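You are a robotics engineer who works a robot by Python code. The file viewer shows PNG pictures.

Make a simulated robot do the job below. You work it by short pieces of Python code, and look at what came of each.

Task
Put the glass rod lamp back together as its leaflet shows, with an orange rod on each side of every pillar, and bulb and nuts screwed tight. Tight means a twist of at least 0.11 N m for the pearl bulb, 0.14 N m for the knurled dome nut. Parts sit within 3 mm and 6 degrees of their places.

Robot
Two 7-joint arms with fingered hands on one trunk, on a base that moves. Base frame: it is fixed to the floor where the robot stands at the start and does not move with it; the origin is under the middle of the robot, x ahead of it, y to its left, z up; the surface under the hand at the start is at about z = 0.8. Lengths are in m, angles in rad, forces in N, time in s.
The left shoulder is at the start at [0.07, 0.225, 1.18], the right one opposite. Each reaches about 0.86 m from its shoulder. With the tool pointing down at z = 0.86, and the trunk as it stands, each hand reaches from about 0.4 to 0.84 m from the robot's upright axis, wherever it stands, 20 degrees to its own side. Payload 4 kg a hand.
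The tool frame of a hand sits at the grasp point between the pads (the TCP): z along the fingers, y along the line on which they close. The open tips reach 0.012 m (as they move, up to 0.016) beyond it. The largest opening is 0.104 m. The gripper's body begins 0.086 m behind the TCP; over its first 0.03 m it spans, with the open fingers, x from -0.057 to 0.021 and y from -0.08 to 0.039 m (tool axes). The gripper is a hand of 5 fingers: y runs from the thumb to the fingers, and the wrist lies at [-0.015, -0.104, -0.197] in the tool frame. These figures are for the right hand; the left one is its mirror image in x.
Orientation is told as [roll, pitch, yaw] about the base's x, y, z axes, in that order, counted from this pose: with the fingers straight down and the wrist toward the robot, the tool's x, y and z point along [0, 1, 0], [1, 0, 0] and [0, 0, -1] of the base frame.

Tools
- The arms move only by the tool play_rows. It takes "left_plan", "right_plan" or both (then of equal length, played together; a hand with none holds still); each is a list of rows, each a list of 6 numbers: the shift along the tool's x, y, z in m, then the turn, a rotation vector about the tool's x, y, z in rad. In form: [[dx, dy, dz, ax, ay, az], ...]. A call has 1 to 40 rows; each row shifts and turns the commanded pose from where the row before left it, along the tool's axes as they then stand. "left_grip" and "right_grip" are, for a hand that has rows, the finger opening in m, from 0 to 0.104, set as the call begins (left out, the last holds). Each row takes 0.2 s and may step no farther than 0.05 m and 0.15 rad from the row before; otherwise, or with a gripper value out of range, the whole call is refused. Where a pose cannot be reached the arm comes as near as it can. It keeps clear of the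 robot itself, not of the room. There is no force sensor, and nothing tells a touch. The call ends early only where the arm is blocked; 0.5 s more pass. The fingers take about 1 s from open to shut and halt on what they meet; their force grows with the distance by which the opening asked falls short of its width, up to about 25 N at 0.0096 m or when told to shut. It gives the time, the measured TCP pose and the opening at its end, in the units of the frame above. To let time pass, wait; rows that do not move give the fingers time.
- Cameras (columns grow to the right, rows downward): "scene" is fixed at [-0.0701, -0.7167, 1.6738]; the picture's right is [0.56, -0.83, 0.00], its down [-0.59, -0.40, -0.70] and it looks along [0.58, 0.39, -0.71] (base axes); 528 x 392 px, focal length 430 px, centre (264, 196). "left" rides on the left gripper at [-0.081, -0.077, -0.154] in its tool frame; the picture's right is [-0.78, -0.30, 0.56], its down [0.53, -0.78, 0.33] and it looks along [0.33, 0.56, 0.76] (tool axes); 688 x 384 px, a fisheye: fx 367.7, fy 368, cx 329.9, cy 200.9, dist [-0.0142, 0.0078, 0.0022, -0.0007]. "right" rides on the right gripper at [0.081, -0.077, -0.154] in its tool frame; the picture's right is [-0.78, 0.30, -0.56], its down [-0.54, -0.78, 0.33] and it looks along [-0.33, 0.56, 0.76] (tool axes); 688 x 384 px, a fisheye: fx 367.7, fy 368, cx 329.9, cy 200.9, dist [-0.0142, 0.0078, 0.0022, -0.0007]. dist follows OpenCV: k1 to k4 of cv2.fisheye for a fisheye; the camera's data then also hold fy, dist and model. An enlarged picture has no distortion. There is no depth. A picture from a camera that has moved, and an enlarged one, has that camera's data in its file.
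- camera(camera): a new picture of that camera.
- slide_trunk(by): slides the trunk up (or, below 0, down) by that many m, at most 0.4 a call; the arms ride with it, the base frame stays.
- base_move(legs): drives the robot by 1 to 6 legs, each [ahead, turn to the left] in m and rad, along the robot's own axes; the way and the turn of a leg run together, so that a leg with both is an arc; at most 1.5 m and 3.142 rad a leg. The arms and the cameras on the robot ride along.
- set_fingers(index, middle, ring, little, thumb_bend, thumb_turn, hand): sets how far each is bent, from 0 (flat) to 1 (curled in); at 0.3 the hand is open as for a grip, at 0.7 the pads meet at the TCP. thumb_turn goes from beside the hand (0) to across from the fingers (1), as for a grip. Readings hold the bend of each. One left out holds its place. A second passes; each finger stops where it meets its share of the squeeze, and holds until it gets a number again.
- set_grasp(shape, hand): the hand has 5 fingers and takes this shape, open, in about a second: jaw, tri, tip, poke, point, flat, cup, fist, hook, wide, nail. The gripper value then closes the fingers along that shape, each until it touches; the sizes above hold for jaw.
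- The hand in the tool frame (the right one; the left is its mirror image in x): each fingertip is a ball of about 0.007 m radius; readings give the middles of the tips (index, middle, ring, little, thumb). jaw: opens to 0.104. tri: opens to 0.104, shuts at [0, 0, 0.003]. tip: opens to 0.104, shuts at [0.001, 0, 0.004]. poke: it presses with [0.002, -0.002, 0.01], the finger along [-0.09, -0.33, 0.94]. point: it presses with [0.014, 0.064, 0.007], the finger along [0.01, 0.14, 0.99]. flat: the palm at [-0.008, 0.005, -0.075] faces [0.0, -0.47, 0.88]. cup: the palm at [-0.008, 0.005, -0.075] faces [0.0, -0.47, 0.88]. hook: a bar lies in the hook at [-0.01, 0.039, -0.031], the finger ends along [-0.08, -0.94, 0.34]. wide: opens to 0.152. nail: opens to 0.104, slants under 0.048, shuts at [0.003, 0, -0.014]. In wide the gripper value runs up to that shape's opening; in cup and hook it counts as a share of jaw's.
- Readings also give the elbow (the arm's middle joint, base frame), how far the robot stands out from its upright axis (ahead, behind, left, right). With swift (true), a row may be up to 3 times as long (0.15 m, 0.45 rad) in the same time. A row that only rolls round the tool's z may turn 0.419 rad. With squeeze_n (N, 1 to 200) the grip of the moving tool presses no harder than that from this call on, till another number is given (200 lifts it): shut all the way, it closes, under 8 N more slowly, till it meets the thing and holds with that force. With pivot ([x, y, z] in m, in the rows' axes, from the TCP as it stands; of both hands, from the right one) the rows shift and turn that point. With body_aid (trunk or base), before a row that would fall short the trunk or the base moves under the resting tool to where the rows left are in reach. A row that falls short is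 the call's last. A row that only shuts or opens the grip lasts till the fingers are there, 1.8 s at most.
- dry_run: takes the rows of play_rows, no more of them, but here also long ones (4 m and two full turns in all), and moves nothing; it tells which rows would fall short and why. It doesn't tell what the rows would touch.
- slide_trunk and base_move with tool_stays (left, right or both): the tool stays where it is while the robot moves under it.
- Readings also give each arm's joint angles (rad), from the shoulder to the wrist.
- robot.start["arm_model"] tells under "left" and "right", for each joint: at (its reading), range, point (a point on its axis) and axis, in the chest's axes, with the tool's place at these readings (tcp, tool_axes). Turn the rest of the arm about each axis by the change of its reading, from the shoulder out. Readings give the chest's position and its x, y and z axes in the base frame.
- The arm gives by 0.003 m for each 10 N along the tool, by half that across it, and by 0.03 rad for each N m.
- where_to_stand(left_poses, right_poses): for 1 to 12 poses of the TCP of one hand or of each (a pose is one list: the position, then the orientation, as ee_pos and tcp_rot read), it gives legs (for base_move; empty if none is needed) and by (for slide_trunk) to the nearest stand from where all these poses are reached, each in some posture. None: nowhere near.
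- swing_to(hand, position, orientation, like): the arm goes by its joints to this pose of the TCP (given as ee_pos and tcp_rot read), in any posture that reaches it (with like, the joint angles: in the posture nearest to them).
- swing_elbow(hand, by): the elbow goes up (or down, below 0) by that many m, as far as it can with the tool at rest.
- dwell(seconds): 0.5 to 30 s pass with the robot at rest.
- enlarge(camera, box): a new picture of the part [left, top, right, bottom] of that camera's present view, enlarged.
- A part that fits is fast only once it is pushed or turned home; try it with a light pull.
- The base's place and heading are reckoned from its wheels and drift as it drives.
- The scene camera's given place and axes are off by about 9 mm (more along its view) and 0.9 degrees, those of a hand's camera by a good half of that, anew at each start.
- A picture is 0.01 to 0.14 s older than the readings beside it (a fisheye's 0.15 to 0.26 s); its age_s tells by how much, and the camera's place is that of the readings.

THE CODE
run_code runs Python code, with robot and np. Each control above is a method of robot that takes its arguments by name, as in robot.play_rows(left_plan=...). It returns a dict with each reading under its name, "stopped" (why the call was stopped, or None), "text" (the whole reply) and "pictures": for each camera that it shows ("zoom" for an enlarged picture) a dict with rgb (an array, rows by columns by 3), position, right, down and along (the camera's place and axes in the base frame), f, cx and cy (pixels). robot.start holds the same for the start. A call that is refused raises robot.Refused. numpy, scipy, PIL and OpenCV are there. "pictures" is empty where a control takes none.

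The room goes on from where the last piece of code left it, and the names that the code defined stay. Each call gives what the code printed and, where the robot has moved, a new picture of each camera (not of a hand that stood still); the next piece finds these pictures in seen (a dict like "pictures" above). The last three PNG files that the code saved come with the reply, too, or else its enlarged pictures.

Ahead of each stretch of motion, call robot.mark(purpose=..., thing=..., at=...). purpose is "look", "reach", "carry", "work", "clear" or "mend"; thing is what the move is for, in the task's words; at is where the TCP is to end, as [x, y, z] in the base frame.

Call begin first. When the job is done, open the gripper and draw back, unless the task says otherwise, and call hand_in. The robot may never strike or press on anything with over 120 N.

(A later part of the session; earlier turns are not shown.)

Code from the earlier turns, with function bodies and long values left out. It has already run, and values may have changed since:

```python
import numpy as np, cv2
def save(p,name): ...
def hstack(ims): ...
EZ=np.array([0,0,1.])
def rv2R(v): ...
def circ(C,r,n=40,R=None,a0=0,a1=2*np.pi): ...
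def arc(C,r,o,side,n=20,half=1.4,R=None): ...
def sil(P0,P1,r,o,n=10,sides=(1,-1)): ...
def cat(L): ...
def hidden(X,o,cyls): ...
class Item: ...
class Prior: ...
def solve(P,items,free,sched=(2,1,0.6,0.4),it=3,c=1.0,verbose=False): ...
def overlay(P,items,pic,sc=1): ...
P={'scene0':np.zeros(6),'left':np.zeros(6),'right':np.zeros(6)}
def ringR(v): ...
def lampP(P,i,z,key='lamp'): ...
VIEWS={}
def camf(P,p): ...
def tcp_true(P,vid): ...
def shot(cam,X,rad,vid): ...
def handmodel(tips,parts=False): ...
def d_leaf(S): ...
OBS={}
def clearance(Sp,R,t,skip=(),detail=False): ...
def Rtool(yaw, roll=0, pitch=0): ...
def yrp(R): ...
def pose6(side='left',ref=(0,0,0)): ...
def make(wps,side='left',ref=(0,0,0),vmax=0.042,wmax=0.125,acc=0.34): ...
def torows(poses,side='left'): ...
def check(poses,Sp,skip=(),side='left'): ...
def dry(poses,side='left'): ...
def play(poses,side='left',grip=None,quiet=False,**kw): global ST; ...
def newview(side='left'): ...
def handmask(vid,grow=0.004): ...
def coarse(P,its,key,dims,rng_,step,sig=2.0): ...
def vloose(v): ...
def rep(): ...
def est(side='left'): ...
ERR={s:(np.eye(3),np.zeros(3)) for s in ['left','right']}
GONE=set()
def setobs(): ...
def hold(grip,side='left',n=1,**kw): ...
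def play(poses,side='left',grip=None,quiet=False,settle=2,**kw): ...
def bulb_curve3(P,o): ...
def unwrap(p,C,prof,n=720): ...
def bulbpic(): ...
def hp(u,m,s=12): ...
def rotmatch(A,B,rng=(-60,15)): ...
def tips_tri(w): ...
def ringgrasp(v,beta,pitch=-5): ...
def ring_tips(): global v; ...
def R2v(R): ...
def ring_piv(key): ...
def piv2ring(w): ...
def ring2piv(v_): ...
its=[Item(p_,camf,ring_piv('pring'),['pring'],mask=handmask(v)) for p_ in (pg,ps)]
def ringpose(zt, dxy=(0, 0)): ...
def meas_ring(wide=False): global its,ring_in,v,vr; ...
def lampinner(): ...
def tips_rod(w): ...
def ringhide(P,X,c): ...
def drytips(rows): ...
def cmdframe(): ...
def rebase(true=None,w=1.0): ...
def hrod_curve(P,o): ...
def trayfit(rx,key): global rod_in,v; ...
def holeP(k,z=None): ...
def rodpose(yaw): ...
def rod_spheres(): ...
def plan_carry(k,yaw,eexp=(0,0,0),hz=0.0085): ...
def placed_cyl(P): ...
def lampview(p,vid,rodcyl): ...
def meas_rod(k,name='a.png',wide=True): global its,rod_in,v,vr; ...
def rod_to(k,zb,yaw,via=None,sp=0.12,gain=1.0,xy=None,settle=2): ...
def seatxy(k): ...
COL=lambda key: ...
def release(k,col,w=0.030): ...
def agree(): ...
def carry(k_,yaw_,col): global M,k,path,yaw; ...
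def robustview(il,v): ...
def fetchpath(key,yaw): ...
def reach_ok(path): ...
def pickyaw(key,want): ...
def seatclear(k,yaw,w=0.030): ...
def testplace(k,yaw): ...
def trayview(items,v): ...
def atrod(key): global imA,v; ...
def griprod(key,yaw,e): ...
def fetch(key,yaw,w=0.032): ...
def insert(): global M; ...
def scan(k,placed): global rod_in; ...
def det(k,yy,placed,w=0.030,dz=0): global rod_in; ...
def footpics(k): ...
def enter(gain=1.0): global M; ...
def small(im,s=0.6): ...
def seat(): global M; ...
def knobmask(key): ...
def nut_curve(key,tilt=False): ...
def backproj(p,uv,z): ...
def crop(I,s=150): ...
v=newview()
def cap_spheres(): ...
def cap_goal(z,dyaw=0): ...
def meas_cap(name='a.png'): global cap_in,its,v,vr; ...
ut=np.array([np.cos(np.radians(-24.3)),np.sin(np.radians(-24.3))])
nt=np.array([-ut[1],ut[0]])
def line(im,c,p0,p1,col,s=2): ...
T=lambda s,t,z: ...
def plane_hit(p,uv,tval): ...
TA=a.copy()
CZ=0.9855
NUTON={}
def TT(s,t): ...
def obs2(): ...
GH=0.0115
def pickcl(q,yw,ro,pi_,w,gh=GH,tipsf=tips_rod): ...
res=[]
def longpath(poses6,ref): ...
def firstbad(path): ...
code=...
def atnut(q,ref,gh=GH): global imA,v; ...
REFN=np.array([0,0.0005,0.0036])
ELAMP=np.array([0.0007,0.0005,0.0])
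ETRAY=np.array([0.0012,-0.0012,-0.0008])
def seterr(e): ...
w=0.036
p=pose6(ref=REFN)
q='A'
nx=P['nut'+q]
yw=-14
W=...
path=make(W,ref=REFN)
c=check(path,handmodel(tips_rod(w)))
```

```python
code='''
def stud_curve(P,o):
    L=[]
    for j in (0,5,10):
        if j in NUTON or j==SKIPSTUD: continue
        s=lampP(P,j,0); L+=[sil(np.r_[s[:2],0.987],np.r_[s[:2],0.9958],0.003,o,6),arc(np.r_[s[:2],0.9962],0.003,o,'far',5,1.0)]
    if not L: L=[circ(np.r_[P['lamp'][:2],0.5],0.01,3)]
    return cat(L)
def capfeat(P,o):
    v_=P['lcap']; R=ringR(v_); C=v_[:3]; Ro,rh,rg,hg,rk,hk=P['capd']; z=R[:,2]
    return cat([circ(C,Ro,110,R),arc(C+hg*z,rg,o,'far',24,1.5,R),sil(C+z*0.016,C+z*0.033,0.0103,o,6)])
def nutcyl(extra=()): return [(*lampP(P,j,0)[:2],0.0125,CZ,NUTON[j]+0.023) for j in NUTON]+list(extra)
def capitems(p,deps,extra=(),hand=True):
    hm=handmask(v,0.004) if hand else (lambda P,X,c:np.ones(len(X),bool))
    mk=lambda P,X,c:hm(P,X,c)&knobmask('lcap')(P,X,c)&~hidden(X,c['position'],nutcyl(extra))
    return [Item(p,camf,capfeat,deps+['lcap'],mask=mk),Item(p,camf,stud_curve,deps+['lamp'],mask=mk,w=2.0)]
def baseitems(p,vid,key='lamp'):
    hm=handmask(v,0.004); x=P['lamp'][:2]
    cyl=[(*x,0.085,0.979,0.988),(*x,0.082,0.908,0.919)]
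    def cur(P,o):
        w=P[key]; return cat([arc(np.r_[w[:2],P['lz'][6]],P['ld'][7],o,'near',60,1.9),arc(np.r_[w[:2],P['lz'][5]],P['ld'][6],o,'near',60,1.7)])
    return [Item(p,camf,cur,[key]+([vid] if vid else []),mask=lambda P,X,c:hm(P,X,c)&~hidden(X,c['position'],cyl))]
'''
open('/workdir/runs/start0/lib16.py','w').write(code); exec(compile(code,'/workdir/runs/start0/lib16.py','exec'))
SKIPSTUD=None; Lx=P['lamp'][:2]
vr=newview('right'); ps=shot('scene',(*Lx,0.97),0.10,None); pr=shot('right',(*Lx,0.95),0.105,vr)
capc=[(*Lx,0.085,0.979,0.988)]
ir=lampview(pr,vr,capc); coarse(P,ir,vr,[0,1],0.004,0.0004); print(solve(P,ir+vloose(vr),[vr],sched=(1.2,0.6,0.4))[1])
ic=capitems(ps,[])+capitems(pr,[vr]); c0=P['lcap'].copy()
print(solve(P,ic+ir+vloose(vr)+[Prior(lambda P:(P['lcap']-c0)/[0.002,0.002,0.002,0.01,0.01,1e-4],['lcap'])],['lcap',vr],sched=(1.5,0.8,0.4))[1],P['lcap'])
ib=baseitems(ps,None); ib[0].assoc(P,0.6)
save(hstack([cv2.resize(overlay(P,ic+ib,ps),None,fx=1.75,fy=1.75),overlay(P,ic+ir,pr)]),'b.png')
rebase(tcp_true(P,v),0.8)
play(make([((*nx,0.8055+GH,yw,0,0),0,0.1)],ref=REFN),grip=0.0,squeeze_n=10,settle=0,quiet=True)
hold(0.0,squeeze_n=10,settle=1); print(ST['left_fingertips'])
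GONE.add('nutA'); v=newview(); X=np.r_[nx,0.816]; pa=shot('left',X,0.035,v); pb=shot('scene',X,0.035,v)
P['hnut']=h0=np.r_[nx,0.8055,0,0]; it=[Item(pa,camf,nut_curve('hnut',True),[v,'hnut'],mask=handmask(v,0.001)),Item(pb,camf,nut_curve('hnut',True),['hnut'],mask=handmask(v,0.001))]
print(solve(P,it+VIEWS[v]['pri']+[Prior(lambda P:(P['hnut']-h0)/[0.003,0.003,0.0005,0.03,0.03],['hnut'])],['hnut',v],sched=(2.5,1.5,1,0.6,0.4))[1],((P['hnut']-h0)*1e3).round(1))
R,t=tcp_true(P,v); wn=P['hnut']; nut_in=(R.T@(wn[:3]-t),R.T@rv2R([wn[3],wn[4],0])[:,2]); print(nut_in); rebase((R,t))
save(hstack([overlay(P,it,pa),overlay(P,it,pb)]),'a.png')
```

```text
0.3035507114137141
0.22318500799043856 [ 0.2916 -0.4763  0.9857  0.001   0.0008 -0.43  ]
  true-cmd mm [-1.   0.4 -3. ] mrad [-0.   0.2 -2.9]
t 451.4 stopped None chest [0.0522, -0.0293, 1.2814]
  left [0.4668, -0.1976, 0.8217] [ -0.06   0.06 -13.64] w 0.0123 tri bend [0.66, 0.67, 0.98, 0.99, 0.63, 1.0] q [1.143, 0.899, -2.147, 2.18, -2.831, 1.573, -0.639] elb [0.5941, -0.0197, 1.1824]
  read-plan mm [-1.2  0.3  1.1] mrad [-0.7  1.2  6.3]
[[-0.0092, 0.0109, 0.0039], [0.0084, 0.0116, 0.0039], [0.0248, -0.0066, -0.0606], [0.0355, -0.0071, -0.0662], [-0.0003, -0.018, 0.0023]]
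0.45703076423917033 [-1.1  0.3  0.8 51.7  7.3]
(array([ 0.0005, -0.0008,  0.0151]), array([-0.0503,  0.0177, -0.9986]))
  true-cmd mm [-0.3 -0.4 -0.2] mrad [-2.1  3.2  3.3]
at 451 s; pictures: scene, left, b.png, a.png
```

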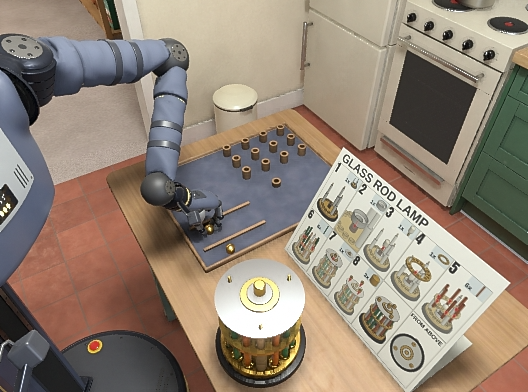

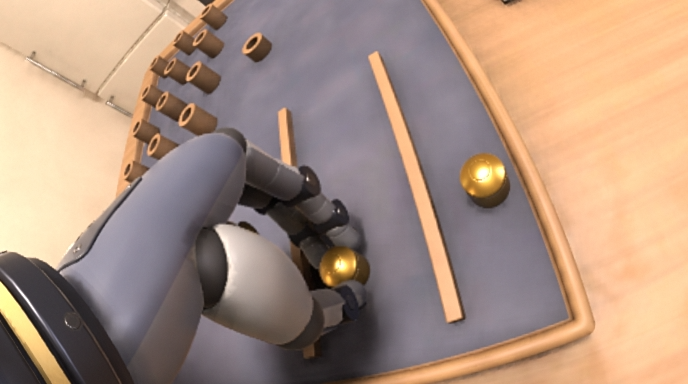

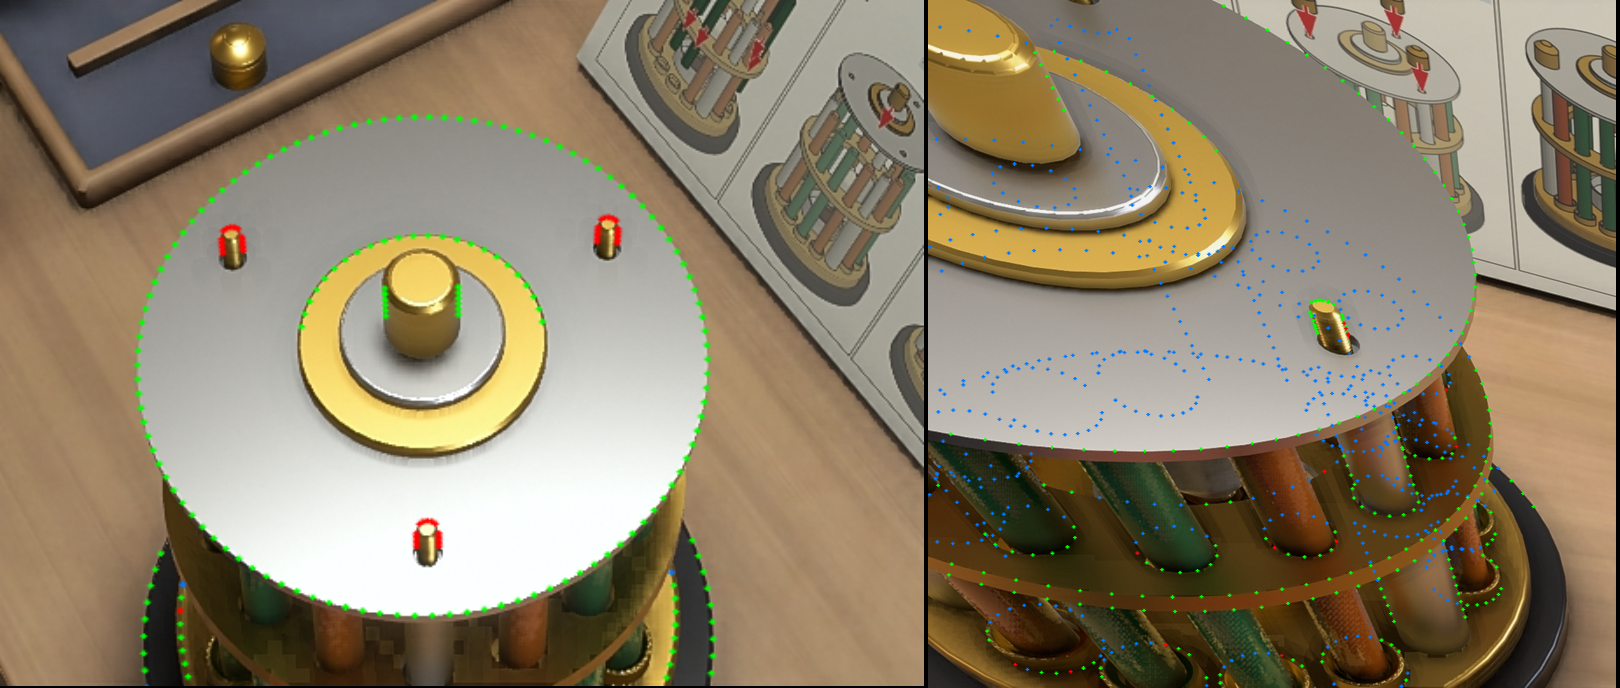

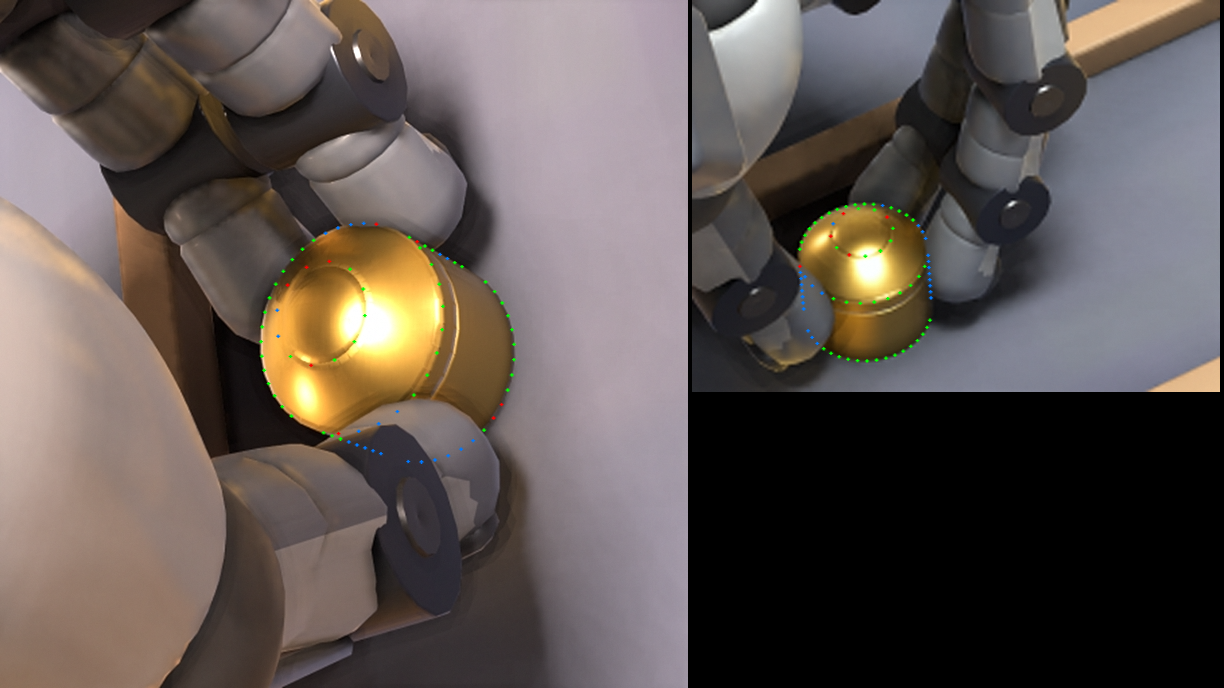

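```python
code='''
def nutpose(yaw):
    R=Rtool(yaw); a_=R@nut_in[1]; w_=np.cross(a_,EZ); s_=np.linalg.norm(w_); return yrp(rv2R(w_/max(s_,1e-9)*np.arcsin(min(s_,1)))@R)
def nut_spheres():
    B,z=nut_in; u=np.cross(z,[0,1,0]); u/=np.linalg.norm(u); w_=np.cross(z,u); a_=np.arange(12)*np.pi/6
    X=np.vstack([B+z*h+r*(np.outer(np.cos(a_),u)+np.outer(np.sin(a_),w_)) for h,r in ((0.002,0.009),(0.014,0.009),(0.002,0.004))]+[B+z*0.002]); return np.c_[X,np.full(len(X),0.002)]
def lampviews(extra=(),free_cap=True):
    global v,vr,LV
    v=newview(); vr=newview('right'); Lx=P['lamp'][:2]
    pl=shot('left',(*Lx,0.97),0.10,v); ps=shot('scene',(*Lx,0.94),0.115,v); pr=shot('right',(*Lx,0.95),0.105,vr)
    ir=lampview(pr,vr,[(*Lx,0.085,0.979,0.988)]+list(extra)); coarse(P,ir,vr,[0,1],0.004,0.0004); m2=solve(P,ir+vloose(vr),[vr],sched=(1.2,0.6,0.4))[1]
    il=capitems(pl,[v],extra)+baseitems(pl,v); m1=robustview(il,v)
    ic=capitems(ps,[],extra); icr=capitems(pr,[vr],extra); ib=baseitems(ps,None); c0=P['lcap'].copy(); l0=P['lamp'].copy()
    pri=[Prior(lambda P:(P['lcap']-c0)/[0.001,0.001,0.0003,0.003,0.003,1e-4],['lcap'])]
    m3=solve(P,il+ic+icr+ir+pri+vloose(v)+vloose(vr),['lcap',v,vr],sched=(1.2,0.6,0.4),it=2)[1]
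    P['lamp2']=l0.copy(); ib2=baseitems(ps,None,'lamp2'); solve(P,ib2+[Prior(lambda P:(P['lamp2']-l0)/[0.01,0.01,1e-4],['lamp2'])],['lamp2'],sched=(2.5,1.5,0.8,0.5))
    LV=dict(m=(m1,m2,m3),shift=(P['lamp2']-l0)[:2],im=lambda:hstack([overlay(P,il,pl),overlay(P,ic+ib2,ps),overlay(P,icr+ir,pr)]))
    return max(m1,m2,m3)
def meas_nut(j,mode='held',name='a.png',z0=None):
    """mode held: nut pose free (in the hand); on: nut upright on its stud, only its height is fitted"""
    global nut_in,its,SKIPSTUD
    SKIPSTUD=j; s=lampP(P,j,0)[:2]; R,t=est(); B=t+R@nut_in[0] if z0 is None else np.r_[s,z0]
    mv=lampviews([(*B[:2],0.014,B[2]-0.001,B[2]+0.024)]); R,t=tcp_true(P,v)
    if z0 is None: B=t+R@nut_in[0]
    z=R@nut_in[1] if z0 is None else EZ; X=B+[0,0,0.009]; pics=[]
    for cam_,vid_ in (('left',v),('scene',v),('right',vr)):
        try: pics.append(shot(cam_,X,0.028,vid_))
        except Exception: pass
    hm=handmask(v,0.0008); oc=[(*P['lamp'][:2],0.012,CZ,CZ+0.037)]+[(*lampP(P,i,0)[:2],0.0125,CZ,NUTON[i]+0.023) for i in NUTON if i!=j]
    mk=lambda P,X,c:hm(P,X,c)&~hidden(X,c['position'],oc)
    its=[Item(p_,camf,nut_curve('hnut',True),['hnut'],mask=mk) for p_ in pics]
    h0=np.r_[B,-z[1],z[0]] if mode=='held' else np.r_[s,B[2],0,0]
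    sg=[0.002,0.002,0.002,0.08,0.08] if mode=='held' else [0.0005,0.0005,0.005,0.01,0.01]
    pri=[Prior(lambda P:(P['hnut']-h0)/sg,['hnut'])]; best=None
    starts=[(0,0,0,0,0),(0,0,0.0015,0,0),(0,0,-0.0015,0,0),(0,0,0.003,0,0),(0,0,-0.003,0,0)]+([(0,0,0,a_,b_) for a_,b_ in ((0.08,0),(-0.08,0),(0,0.08),(0,-0.08))] if mode=='held' else [])
    for d_ in starts:
        P['hnut']=h0+d_; m=solve(P,its+pri,['hnut'],sched=(1.5,1,0.6,0.4),it=2)[1]
        good=sum(int((abs(I.res(P))<0.15*I.ppm).sum()) for I in its)
        if best is None or good>best[0]: best=(good,m,P['hnut'].copy())
    P['hnut']=best[2]; sd,m=solve(P,its+pri,['hnut'],sched=(0.4,)); w=P['hnut']; z=rv2R([w[3],w[4],0])[:,2]
    rel=(R.T@(w[:3]-t),R.T@z)
    if mode=='held': nut_in=rel
    out=dict(B=w[:3].copy(),z=z,off=w[:2]-s,fit=max(mv,m),rel=rel,im=hstack([overlay(P,its,p_) for p_ in pics]),good=best[0])
    print('fits',np.round(LV['m'],2),round(m,2),[int(I.ok.sum()) for I in its],best[0],'| over cap %.2f'%((w[2]-P['lcap'][2])*1e3),'off',(out['off']*1e3).round(1),'tilt',np.degrees(z[:2]).round(1),'| in tool',(rel[0]*1e3).round(1),'| lamp',(LV['shift']*1e3).round(1),'cap',((P['lcap'][:2]-P['lamp'][:2])*1e3).round(1))
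    if name: save(out['im'],name)
    return out
'''
open('/workdir/runs/start0/lib17.py','w').write(code); exec(compile(code,'/workdir/runs/start0/lib17.py','exec'))
def nutcarry_path(j,yaw,hz=1.0025,lift=0.87):
    obs2(); p=pose6(ref=nut_in[0]); s=lampP(P,j,0)[:2]; o=nutpose(yaw); off=ERR['left'][1]-ELAMP; d=(s-p[:2])/np.linalg.norm(s-p[:2])
    W=[((p[0],p[1],lift,*p[3:]),0.04,0.7),((*(s-d*0.19),1.04,*(0.4*p[3:]+0.6*o)),0.07,1),((*(s+off[:2]),1.04,*o),0.025,1),((*(np.r_[s,hz]+off),*o),0,0.45)]
    return make(W,ref=nut_in[0])
j=10; Y0=22; path=nutcarry_path(j,Y0); S=np.vstack([handmodel(np.array(ST['left_fingertips'])),nut_spheres()])
c=check(path[1:],S,skip=('floor',)); dry(path)
for q_ in path: print((q_[1]+q_[0]@nut_in[0]).round(3),yrp(q_[0]).round(0),[(a_,float(b_)) for a_,b_,_ in clearance(S,*q_,skip=('floor',),detail=True)[:2]])
```

```text
rows 16 min clearance mm 5.3 stud10 row 15
every row is in reach
left fingertips at the last pose, as now bent (base frame): [[0.254, -0.517, 1.016], [0.247, -0.501, 1.015], [0.222, -0.49, 1.077], [0.218, -0.48, 1.083], [0.224, -0.52, 1.016]]
[ 0.467 -0.198  0.819] [-14.  -0.  -0.] [('batten', 18.4), ('nutB', 58.9)]
[ 0.467 -0.199  0.845] [-14.  -0.  -0.] [('batten', 38.3), ('nutB', 65.9)]
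[ 0.461 -0.206  0.871] [-13.  -0.  -0.] [('batten', 64.1), ('nutB', 73.6)]
[ 0.451 -0.22   0.893] [-11.  -0.  -0.] [('nutB', 79.5), ('batten', 80.5)]
[ 0.436 -0.241  0.915] [-8. -1.  0.] [('nutB', 91.3), ('batten', 102.1)]
[ 0.418 -0.266  0.942] [-5. -1.  0.] [('nutB', 116.0), ('stud5', 126.4)]
[ 0.399 -0.292  0.969] [-1. -1.  0.] [('lampbody', 108.9), ('stud5', 131.7)]
[ 0.381 -0.317  0.996] [ 2. -1.  0.] [('lampbody', 85.2), ('stud5', 106.6)]
[ 0.363 -0.342  1.017] [ 5. -2.  0.] [('lampbody', 66.1), ('stud5', 84.9)]
[ 0.343 -0.37   1.032] [ 8. -2.  1.] [('lampbody', 52.4), ('stud5', 63.7)]
[ 0.321 -0.401  1.039] [12. -2.  1.] [('stud5', 48.6), ('lampbody', 53.6)]
[ 0.298 -0.433  1.04 ] [15. -2.  1.] [('knob', 28.9), ('stud5', 44.6)]
[ 0.274 -0.466  1.04 ] [18. -3.  1.] [('knob', 18.0), ('lampbody', 43.4)]
[ 0.255 -0.491  1.04 ] [20. -3.  1.] [('knob', 26.4), ('lampbody', 44.1)]
[ 0.243 -0.509  1.034] [22. -3.  1.] [('knob', 30.3), ('stud10', 36.7)]
[ 0.239 -0.514  1.013] [22. -3.  1.] [('stud10', 16.4), ('knob', 19.4)]
[ 0.239 -0.514  1.002] [22. -3.  1.] [('stud10', 5.3), ('knob', 14.0)]
at 451 s; pictures: scene
```

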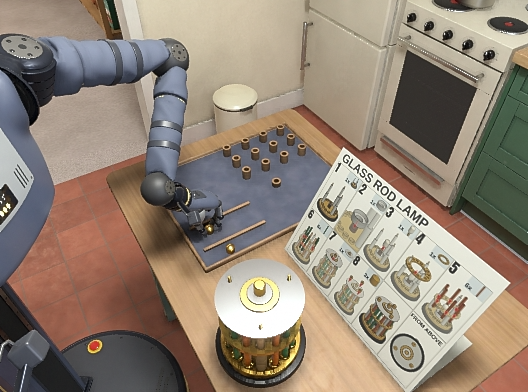

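```python
robot.mark(purpose='carry',thing='dome nut',at=[*lampP(P,j,0)[:2].tolist(),1.008])
play(path,settle=3); print(ST['left_fingertips'])
N=meas_nut(j); rebase(tcp_true(P,v)); save(LV['im'](),'b.png'); print(nut_in)
```

```text
t 455.5 stopped None chest [0.0518, -0.0293, 1.2779]
  left [0.2385, -0.5135, 1.0206] [-2.58 -1.2  21.72] w 0.0123 tri bend [0.67, 0.66, 1.0, 1.0, 0.62, 1.0] q [1.557, -0.323, -1.789, 1.002, -1.773, 1.979, -0.426] elb [0.3328, -0.305, 1.268]
  read-plan mm [-1.1 -0.2  3.2] mrad [ 6.2 -1.1 -5.3]
[[-0.0092, 0.0109, 0.0039], [0.0088, 0.0109, 0.0053], [0.0254, -0.0052, -0.065], [0.0373, -0.0062, -0.0716], [-0.0004, -0.0171, 0.0031]]
fits [0.22 0.31 0.22] 0.84 [56, 2, 45] 80 | over cap 19.04 off [-1.5 -2.6] tilt [-0.6  2.8] | in tool [-0.1 -1.3 15.8] | lamp [-0.1 -0.1] cap [-0.7 -0.4]
  true-cmd mm [-0.8 -1.5  1.5] mrad [ 2.5  1.8 -0.7]
(array([-0.0001, -0.0013,  0.0158]), array([ 0.0032,  0.0279, -0.9996]))
at 456 s; pictures: scene, left, a.png, b.png
```

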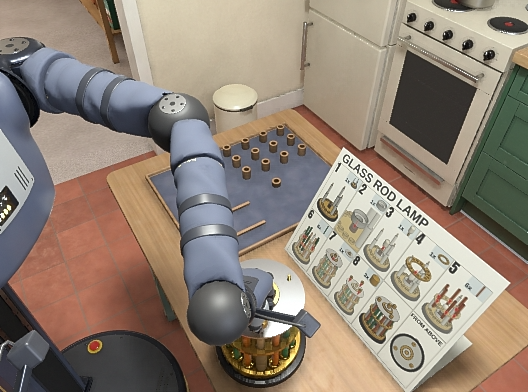

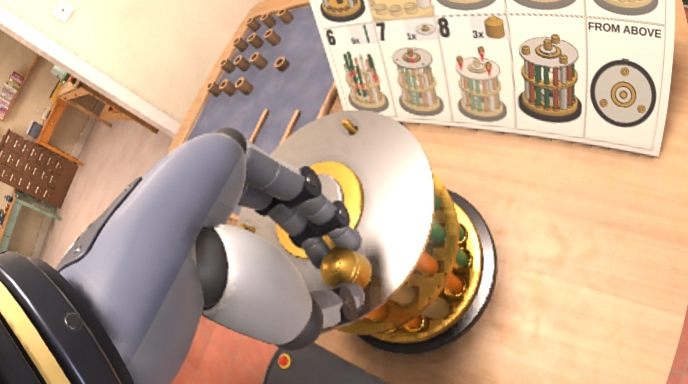

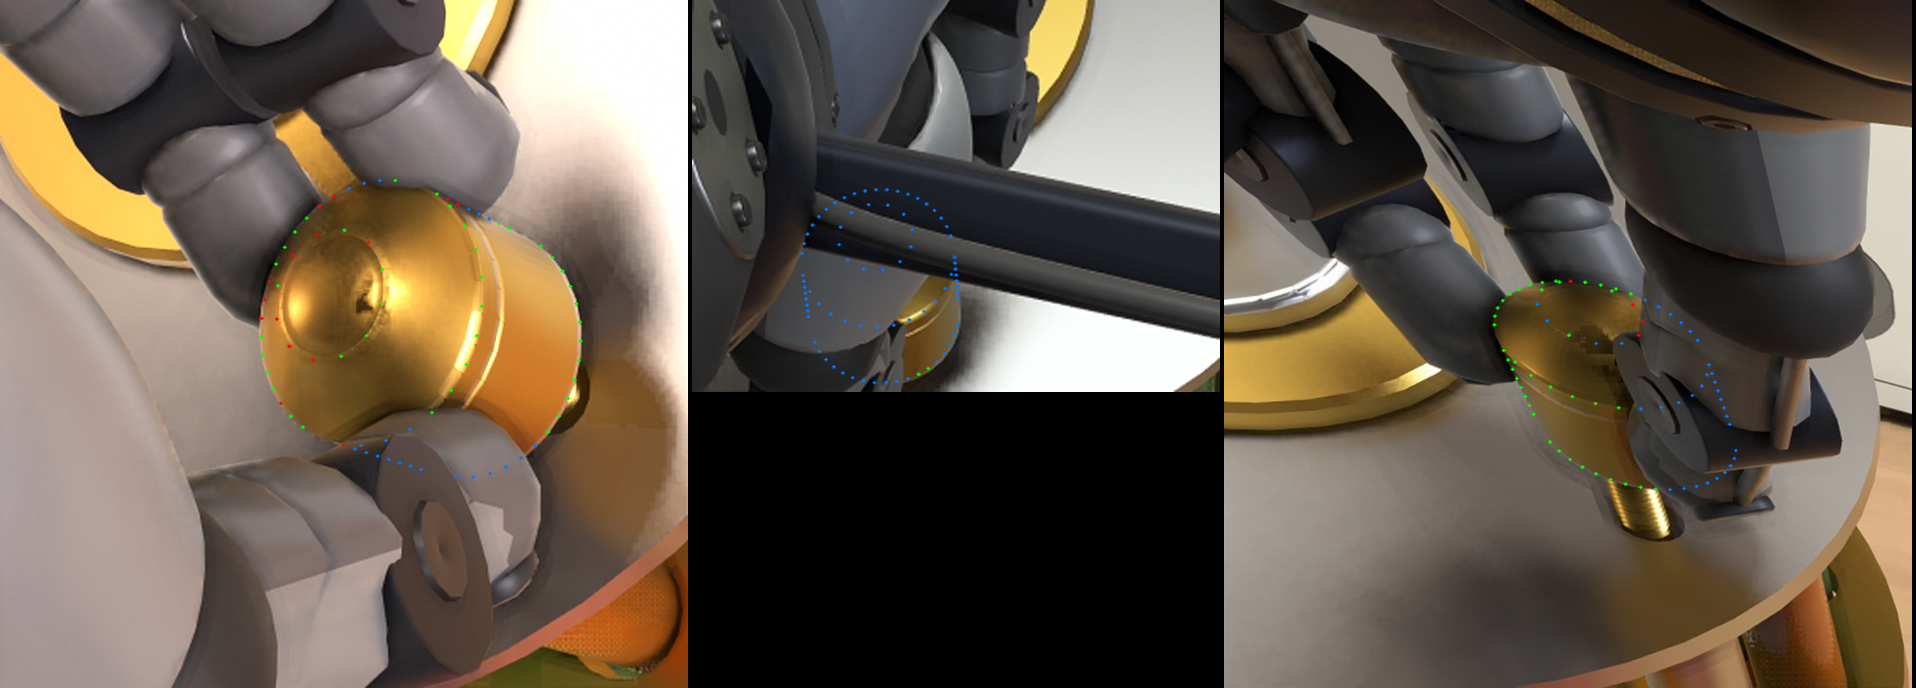

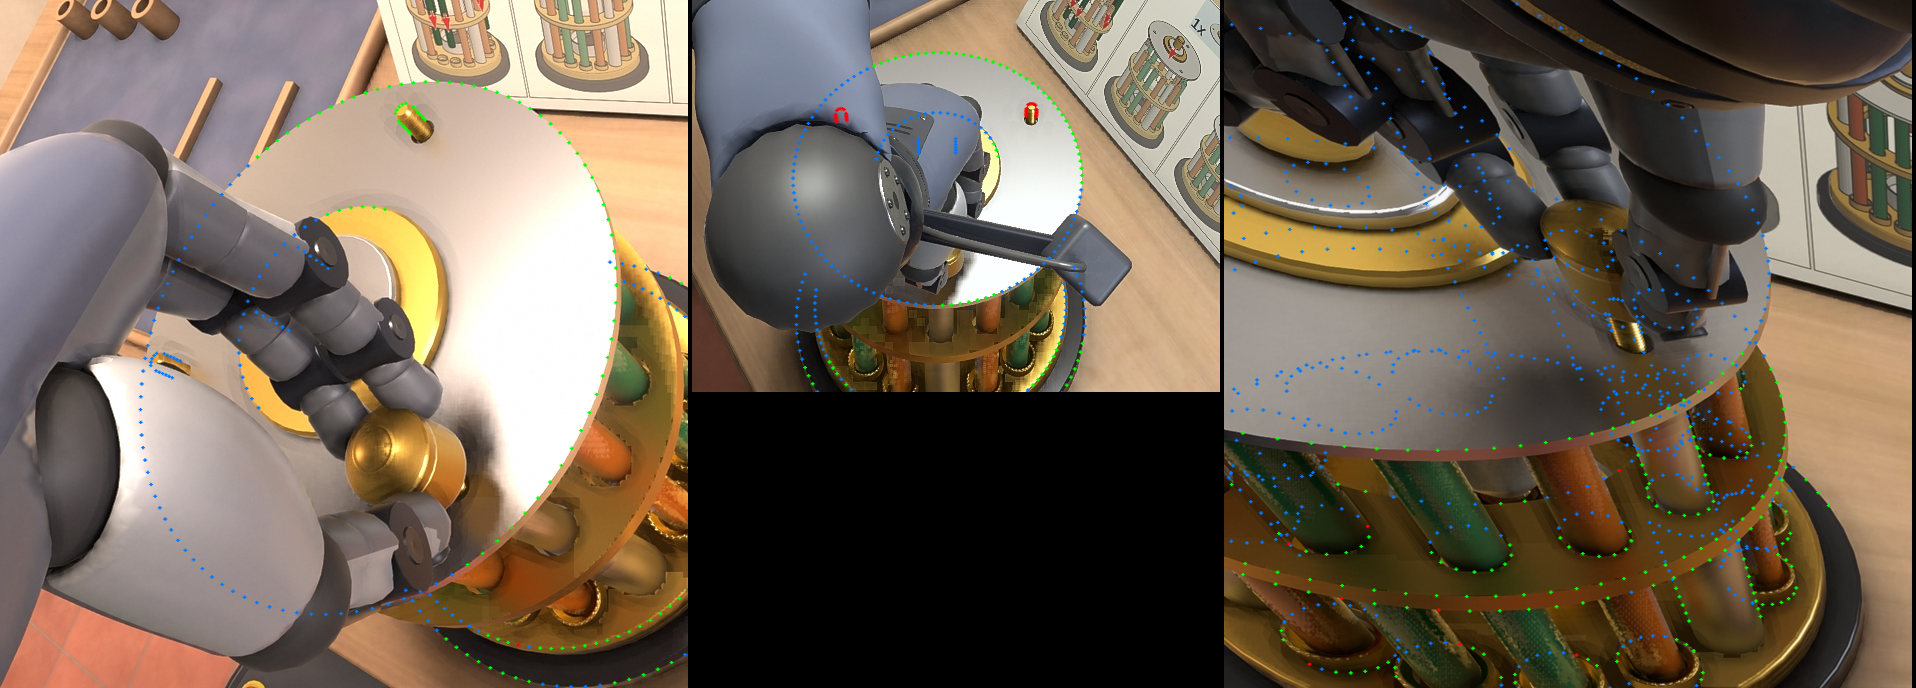

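```python
def nut_to(j,z,yaw,sp=0.1,gain=1.0,settle=2,via=None):
    o=nutpose(yaw); s=lampP(P,j,0)[:2]; p=pose6(ref=nut_in[0]); s=p[:2]+gain*(s-p[:2])
    W=[] if via is None else [(np.r_[s,via,o],0.001,sp)]
    return play(make(W+[(np.r_[s,z,o],0,sp)],ref=nut_in[0]),settle=settle,quiet=True)
nut_to(j,0.9988,Y0); N=meas_nut(j); rebase(tcp_true(P,v))
```

```text
fits [0.19 0.29 0.2 ] 0.8 [56, 0, 49] 88 | over cap 11.61 off [0.3 1.7] tilt [-0.1 -0.4] | in tool [-0.4 -1.3 15.8] | lamp [-0.  -0.1] cap [-0.7 -0.4]
  true-cmd mm [-0.5  0.6  0.3] mrad [ 2.3 -0.8 -5.2]
at 457 s; pictures: scene, left, a.png
```

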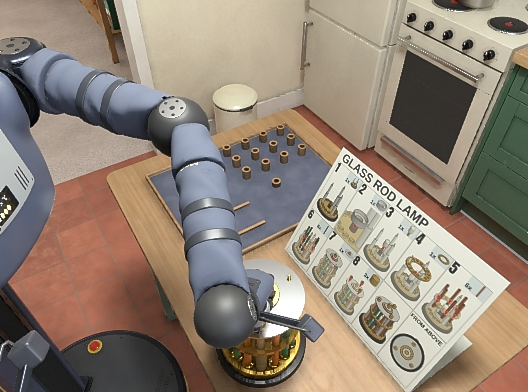

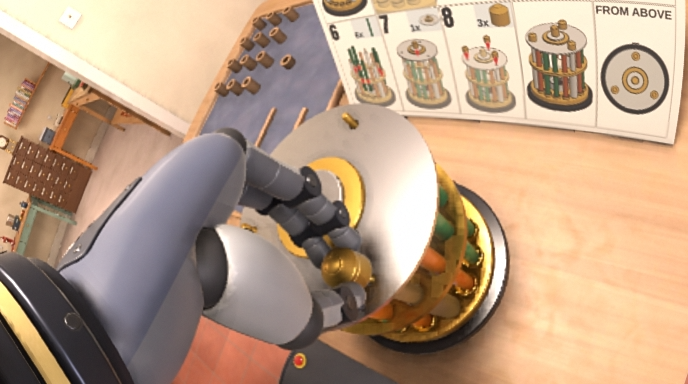

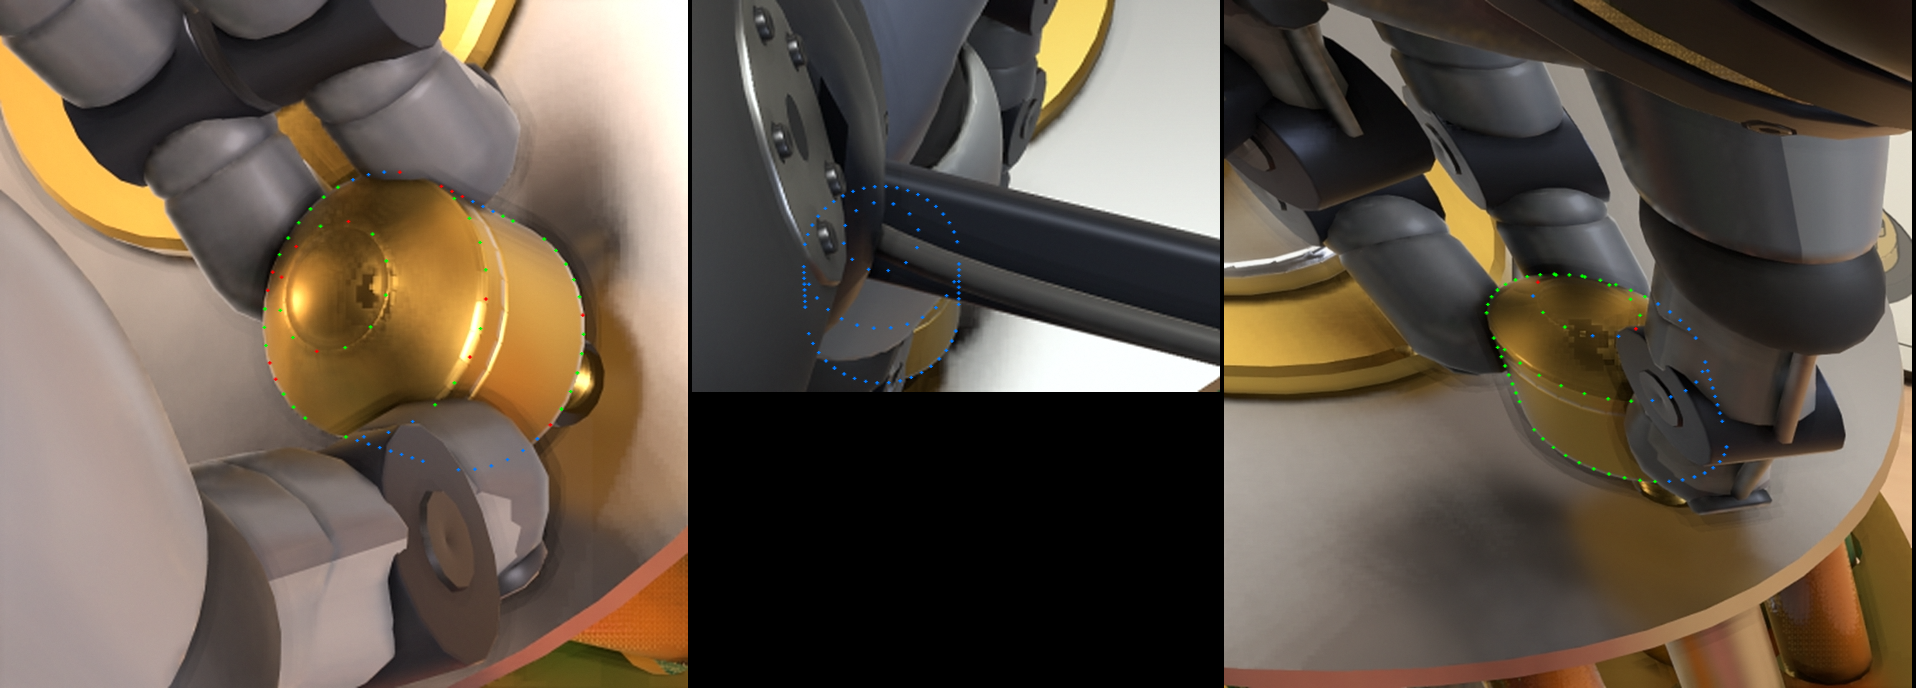

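```python
nut_to(j,0.9932,Y0,gain=0.7,via=0.9972,sp=0.06); N=meas_nut(j); rebase(tcp_true(P,v)); print(ST['left_fingertips'],nut_in)
```

```text
fits [0.14 0.32 0.22] 0.84 [57, 0, 50] 81 | over cap 7.58 off [ 0.3 -0.3] tilt [-0.5  0.2] | in tool [-0.4 -1.4 15.7] | lamp [-0.1 -0.1] cap [-0.7 -0.4]
  true-cmd mm [-0.3 -0.2  0.1] mrad [ 1.1 -0.5  0.7]
[[-0.0092, 0.0109, 0.0039], [0.0088, 0.0109, 0.0053], [0.0254, -0.0052, -0.065], [0.0373, -0.0062, -0.0716], [-0.0004, -0.0171, 0.0031]] (array([-0.0004, -0.0014,  0.0157]), array([ 0.0021,  0.0201, -0.9998]))
at 458 s; pictures: scene, left, a.png
```

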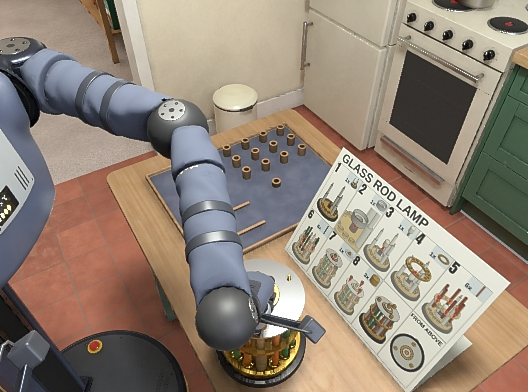

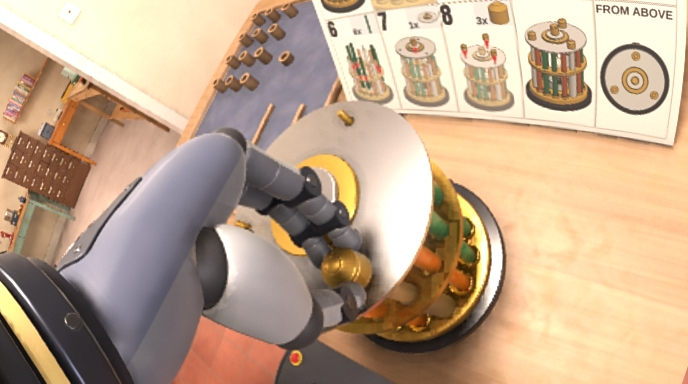

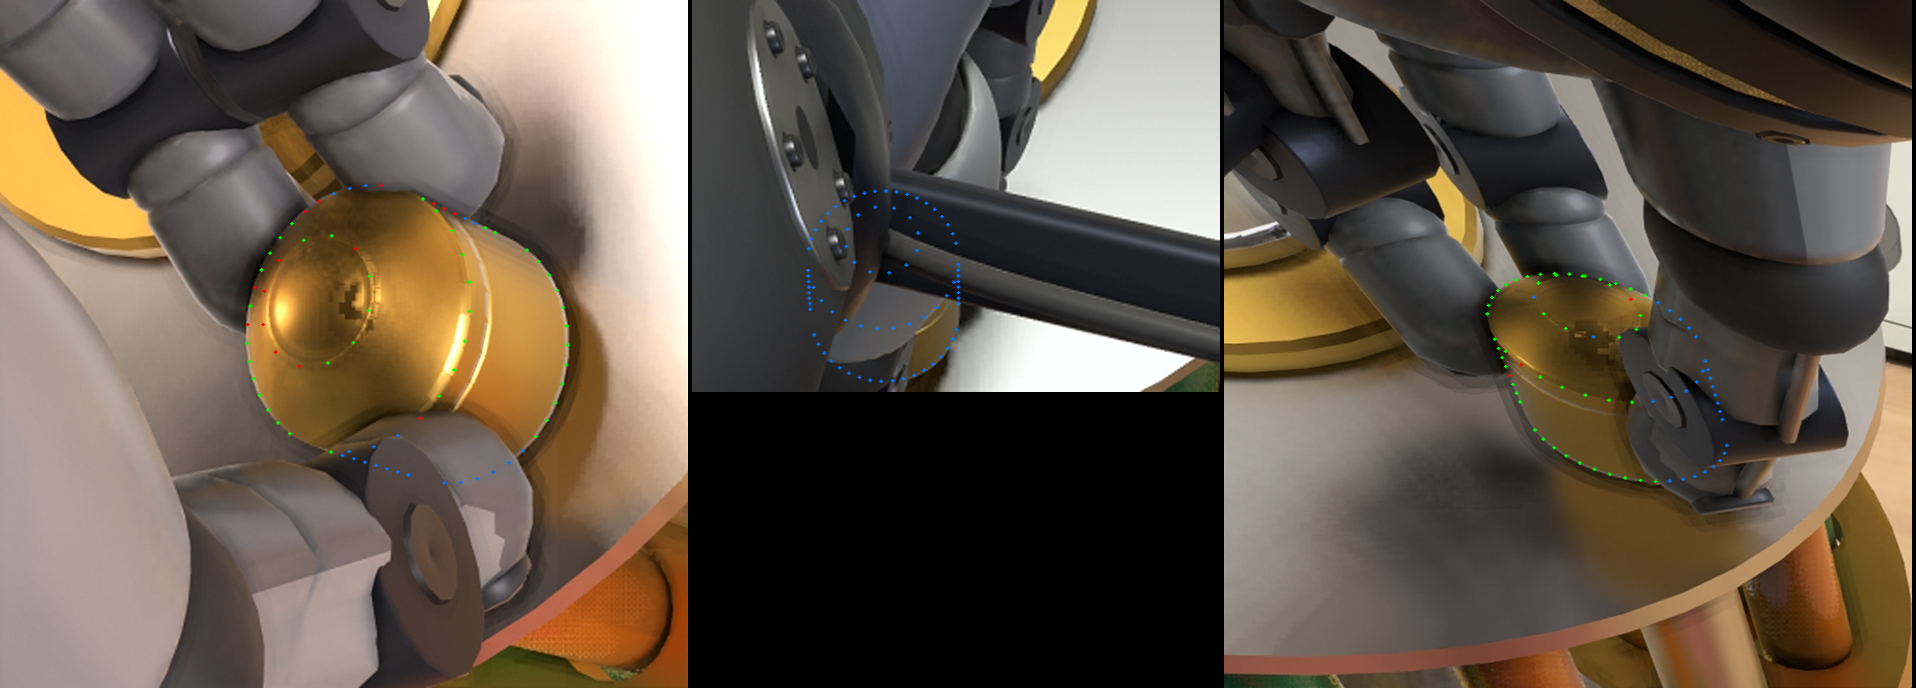

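```python
nut_to(j,0.9895,Y0,gain=0.0,sp=0.06); N=meas_nut(j); rebase(tcp_true(P,v)); print(ST['left_fingertips'],nut_in)
```

```text
fits [0.22 0.29 0.2 ] 0.81 [59, 0, 47] 82 | over cap 3.71 off [-0.2  0.1] tilt [-0.2 -0.3] | in tool [-0.2 -1.8 15.6] | lamp [-0.  -0.1] cap [-0.7 -0.4]
  true-cmd mm [-0.2  0.4 -0.4] mrad [ 1.7  1.8 -3.1]
[[-0.0092, 0.0109, 0.0039], [0.0093, 0.0103, 0.004], [0.0254, -0.0052, -0.065], [0.0373, -0.0062, -0.0716], [0.0004, -0.0175, 0.003]] (array([-0.0002, -0.0018,  0.0156]), array([ 0.0003,  0.0134, -0.9999]))
at 459 s; pictures: scene, left, a.png
```

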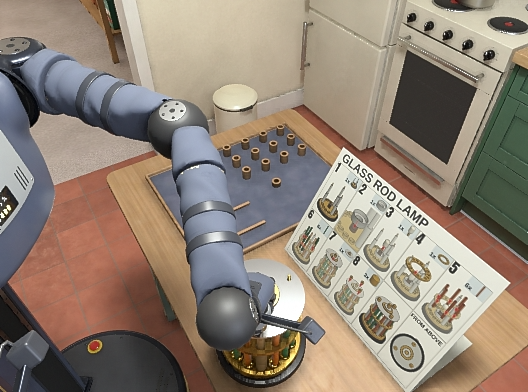

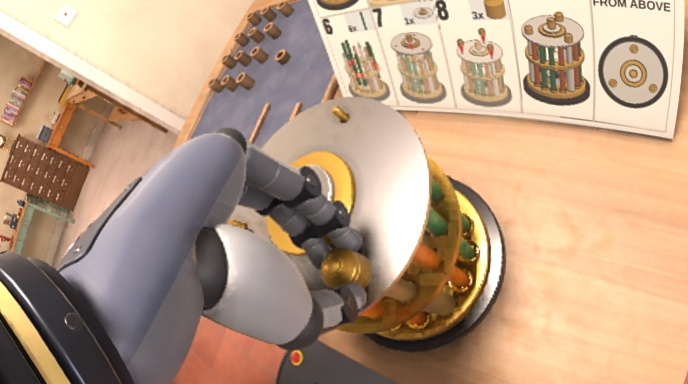

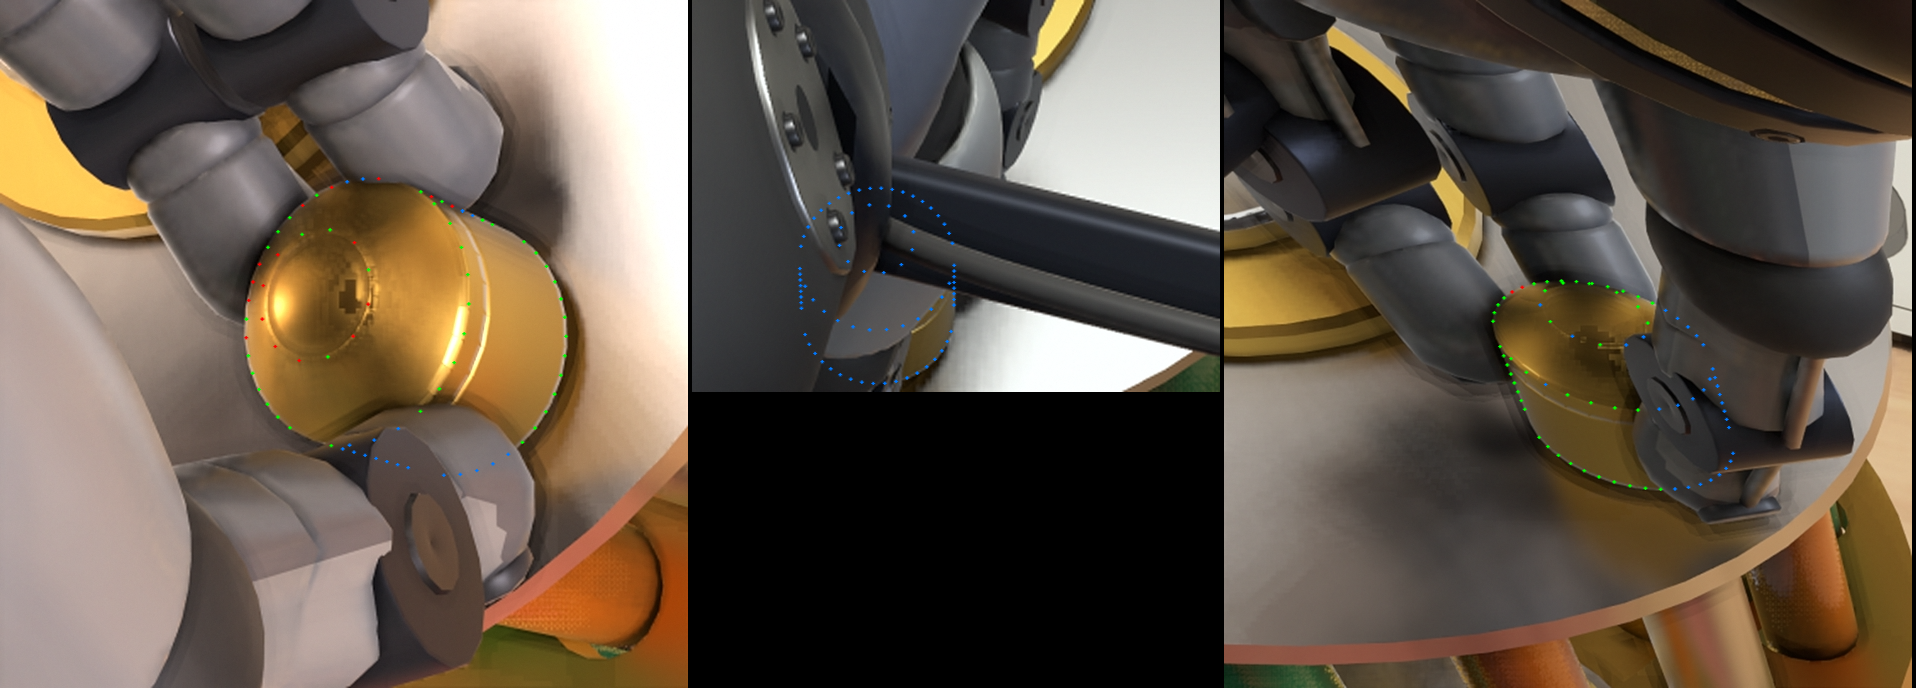

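```python
def arcpath(j,y0,y1,z0,z1,ref,R0=None,wmax=0.135,first=None):
    """turn about the stud's axis; ref (tool point) stays on the axis and sinks from z0 to z1"""
    s=lampP(P,j,0)[:2]; o=(0,0) if R0 is None else R0
    W=[] if first is None else [(np.r_[s,z0,y0,o],0.0,first)]
    return make(W+[(np.r_[s,z1,y1,o],0,1)],ref=ref,wmax=wmax)
Y1=-122; o=nutpose(Y0); zb=N['B'][2]; ERR['left']=(ERR['left'][0]*0+np.eye(3),np.array([0.0002,0.00045,-0.0002]))
path=arcpath(j,Y0,Y1,zb-0.0015,zb-0.0027,nut_in[0],o[1:],first=0.06)
obs2(); c=check(path,handmodel(np.array(ST['left_fingertips'])),skip=('stud%d'%j,)); dry(path)
print([ (q_[1]+q_[0]@nut_in[0]).round(4).tolist() for q_ in path[::4]])
assert c>0.001 and reach_ok(path)
robot.mark(purpose='work',thing='dome nut',at=path[-1][1].tolist())
play(path); N=meas_nut(j); rebase(tcp_true(P,v)); print(ST['left_fingertips'],nut_in)
```

```text
rows 22 min clearance mm 5.9 lampbody row 21
every row is in reach
left fingertips at the last pose, as now bent (base frame): [[0.226, -0.519, 0.998], [0.241, -0.529, 0.998], [0.264, -0.523, 1.067], [0.274, -0.528, 1.073], [0.249, -0.499, 0.999]]
[[0.2403, -0.5128, 0.9878], [0.2403, -0.5128, 0.9876], [0.2403, -0.5128, 0.9873], [0.2403, -0.5128, 0.9871], [0.2403, -0.5128, 0.9868], [0.2403, -0.5128, 0.9866]]
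t 464.2 stopped None chest [0.0526, -0.0302, 1.2795]
  left [0.24, -0.5152, 1.0029] [  -0.17   -1.03 -121.93] w 0.0128 tri bend [0.66, 0.67, 1.0, 1.0, 0.63, 1.0] q [1.621, 0.297, -1.881, 1.655, -1.812, 0.641, -2.721] elb [0.5103, -0.2144, 1.2899]
  read-plan mm [ 0.4 -0.9  0.7] mrad [-2.2  5.3  1.3]
fits [0.35 0.32 0.26] 0.63 [58, 16, 47] 84 | over cap 3.71 off [-0.6  0.2] tilt [ 0.2 -0.5] | in tool [-0.8 -1.2 13.2] | lamp [-0.1 -0.1] cap [-0.8 -0.4]
  true-cmd mm [0.8 0.4 0.6] mrad [ 3.3  3.1 -2.7]
[[-0.0098, 0.0117, 0.0041], [0.0076, 0.0116, 0.0033], [0.0254, -0.0052, -0.065], [0.0373, -0.0062, -0.0716], [0.0001, -0.0164, 0.0023]] (array([-0.0008, -0.0012,  0.0132]), array([ 0.0035,  0.0172, -0.9998]))
at 464 s; pictures: scene, left, a.png
```

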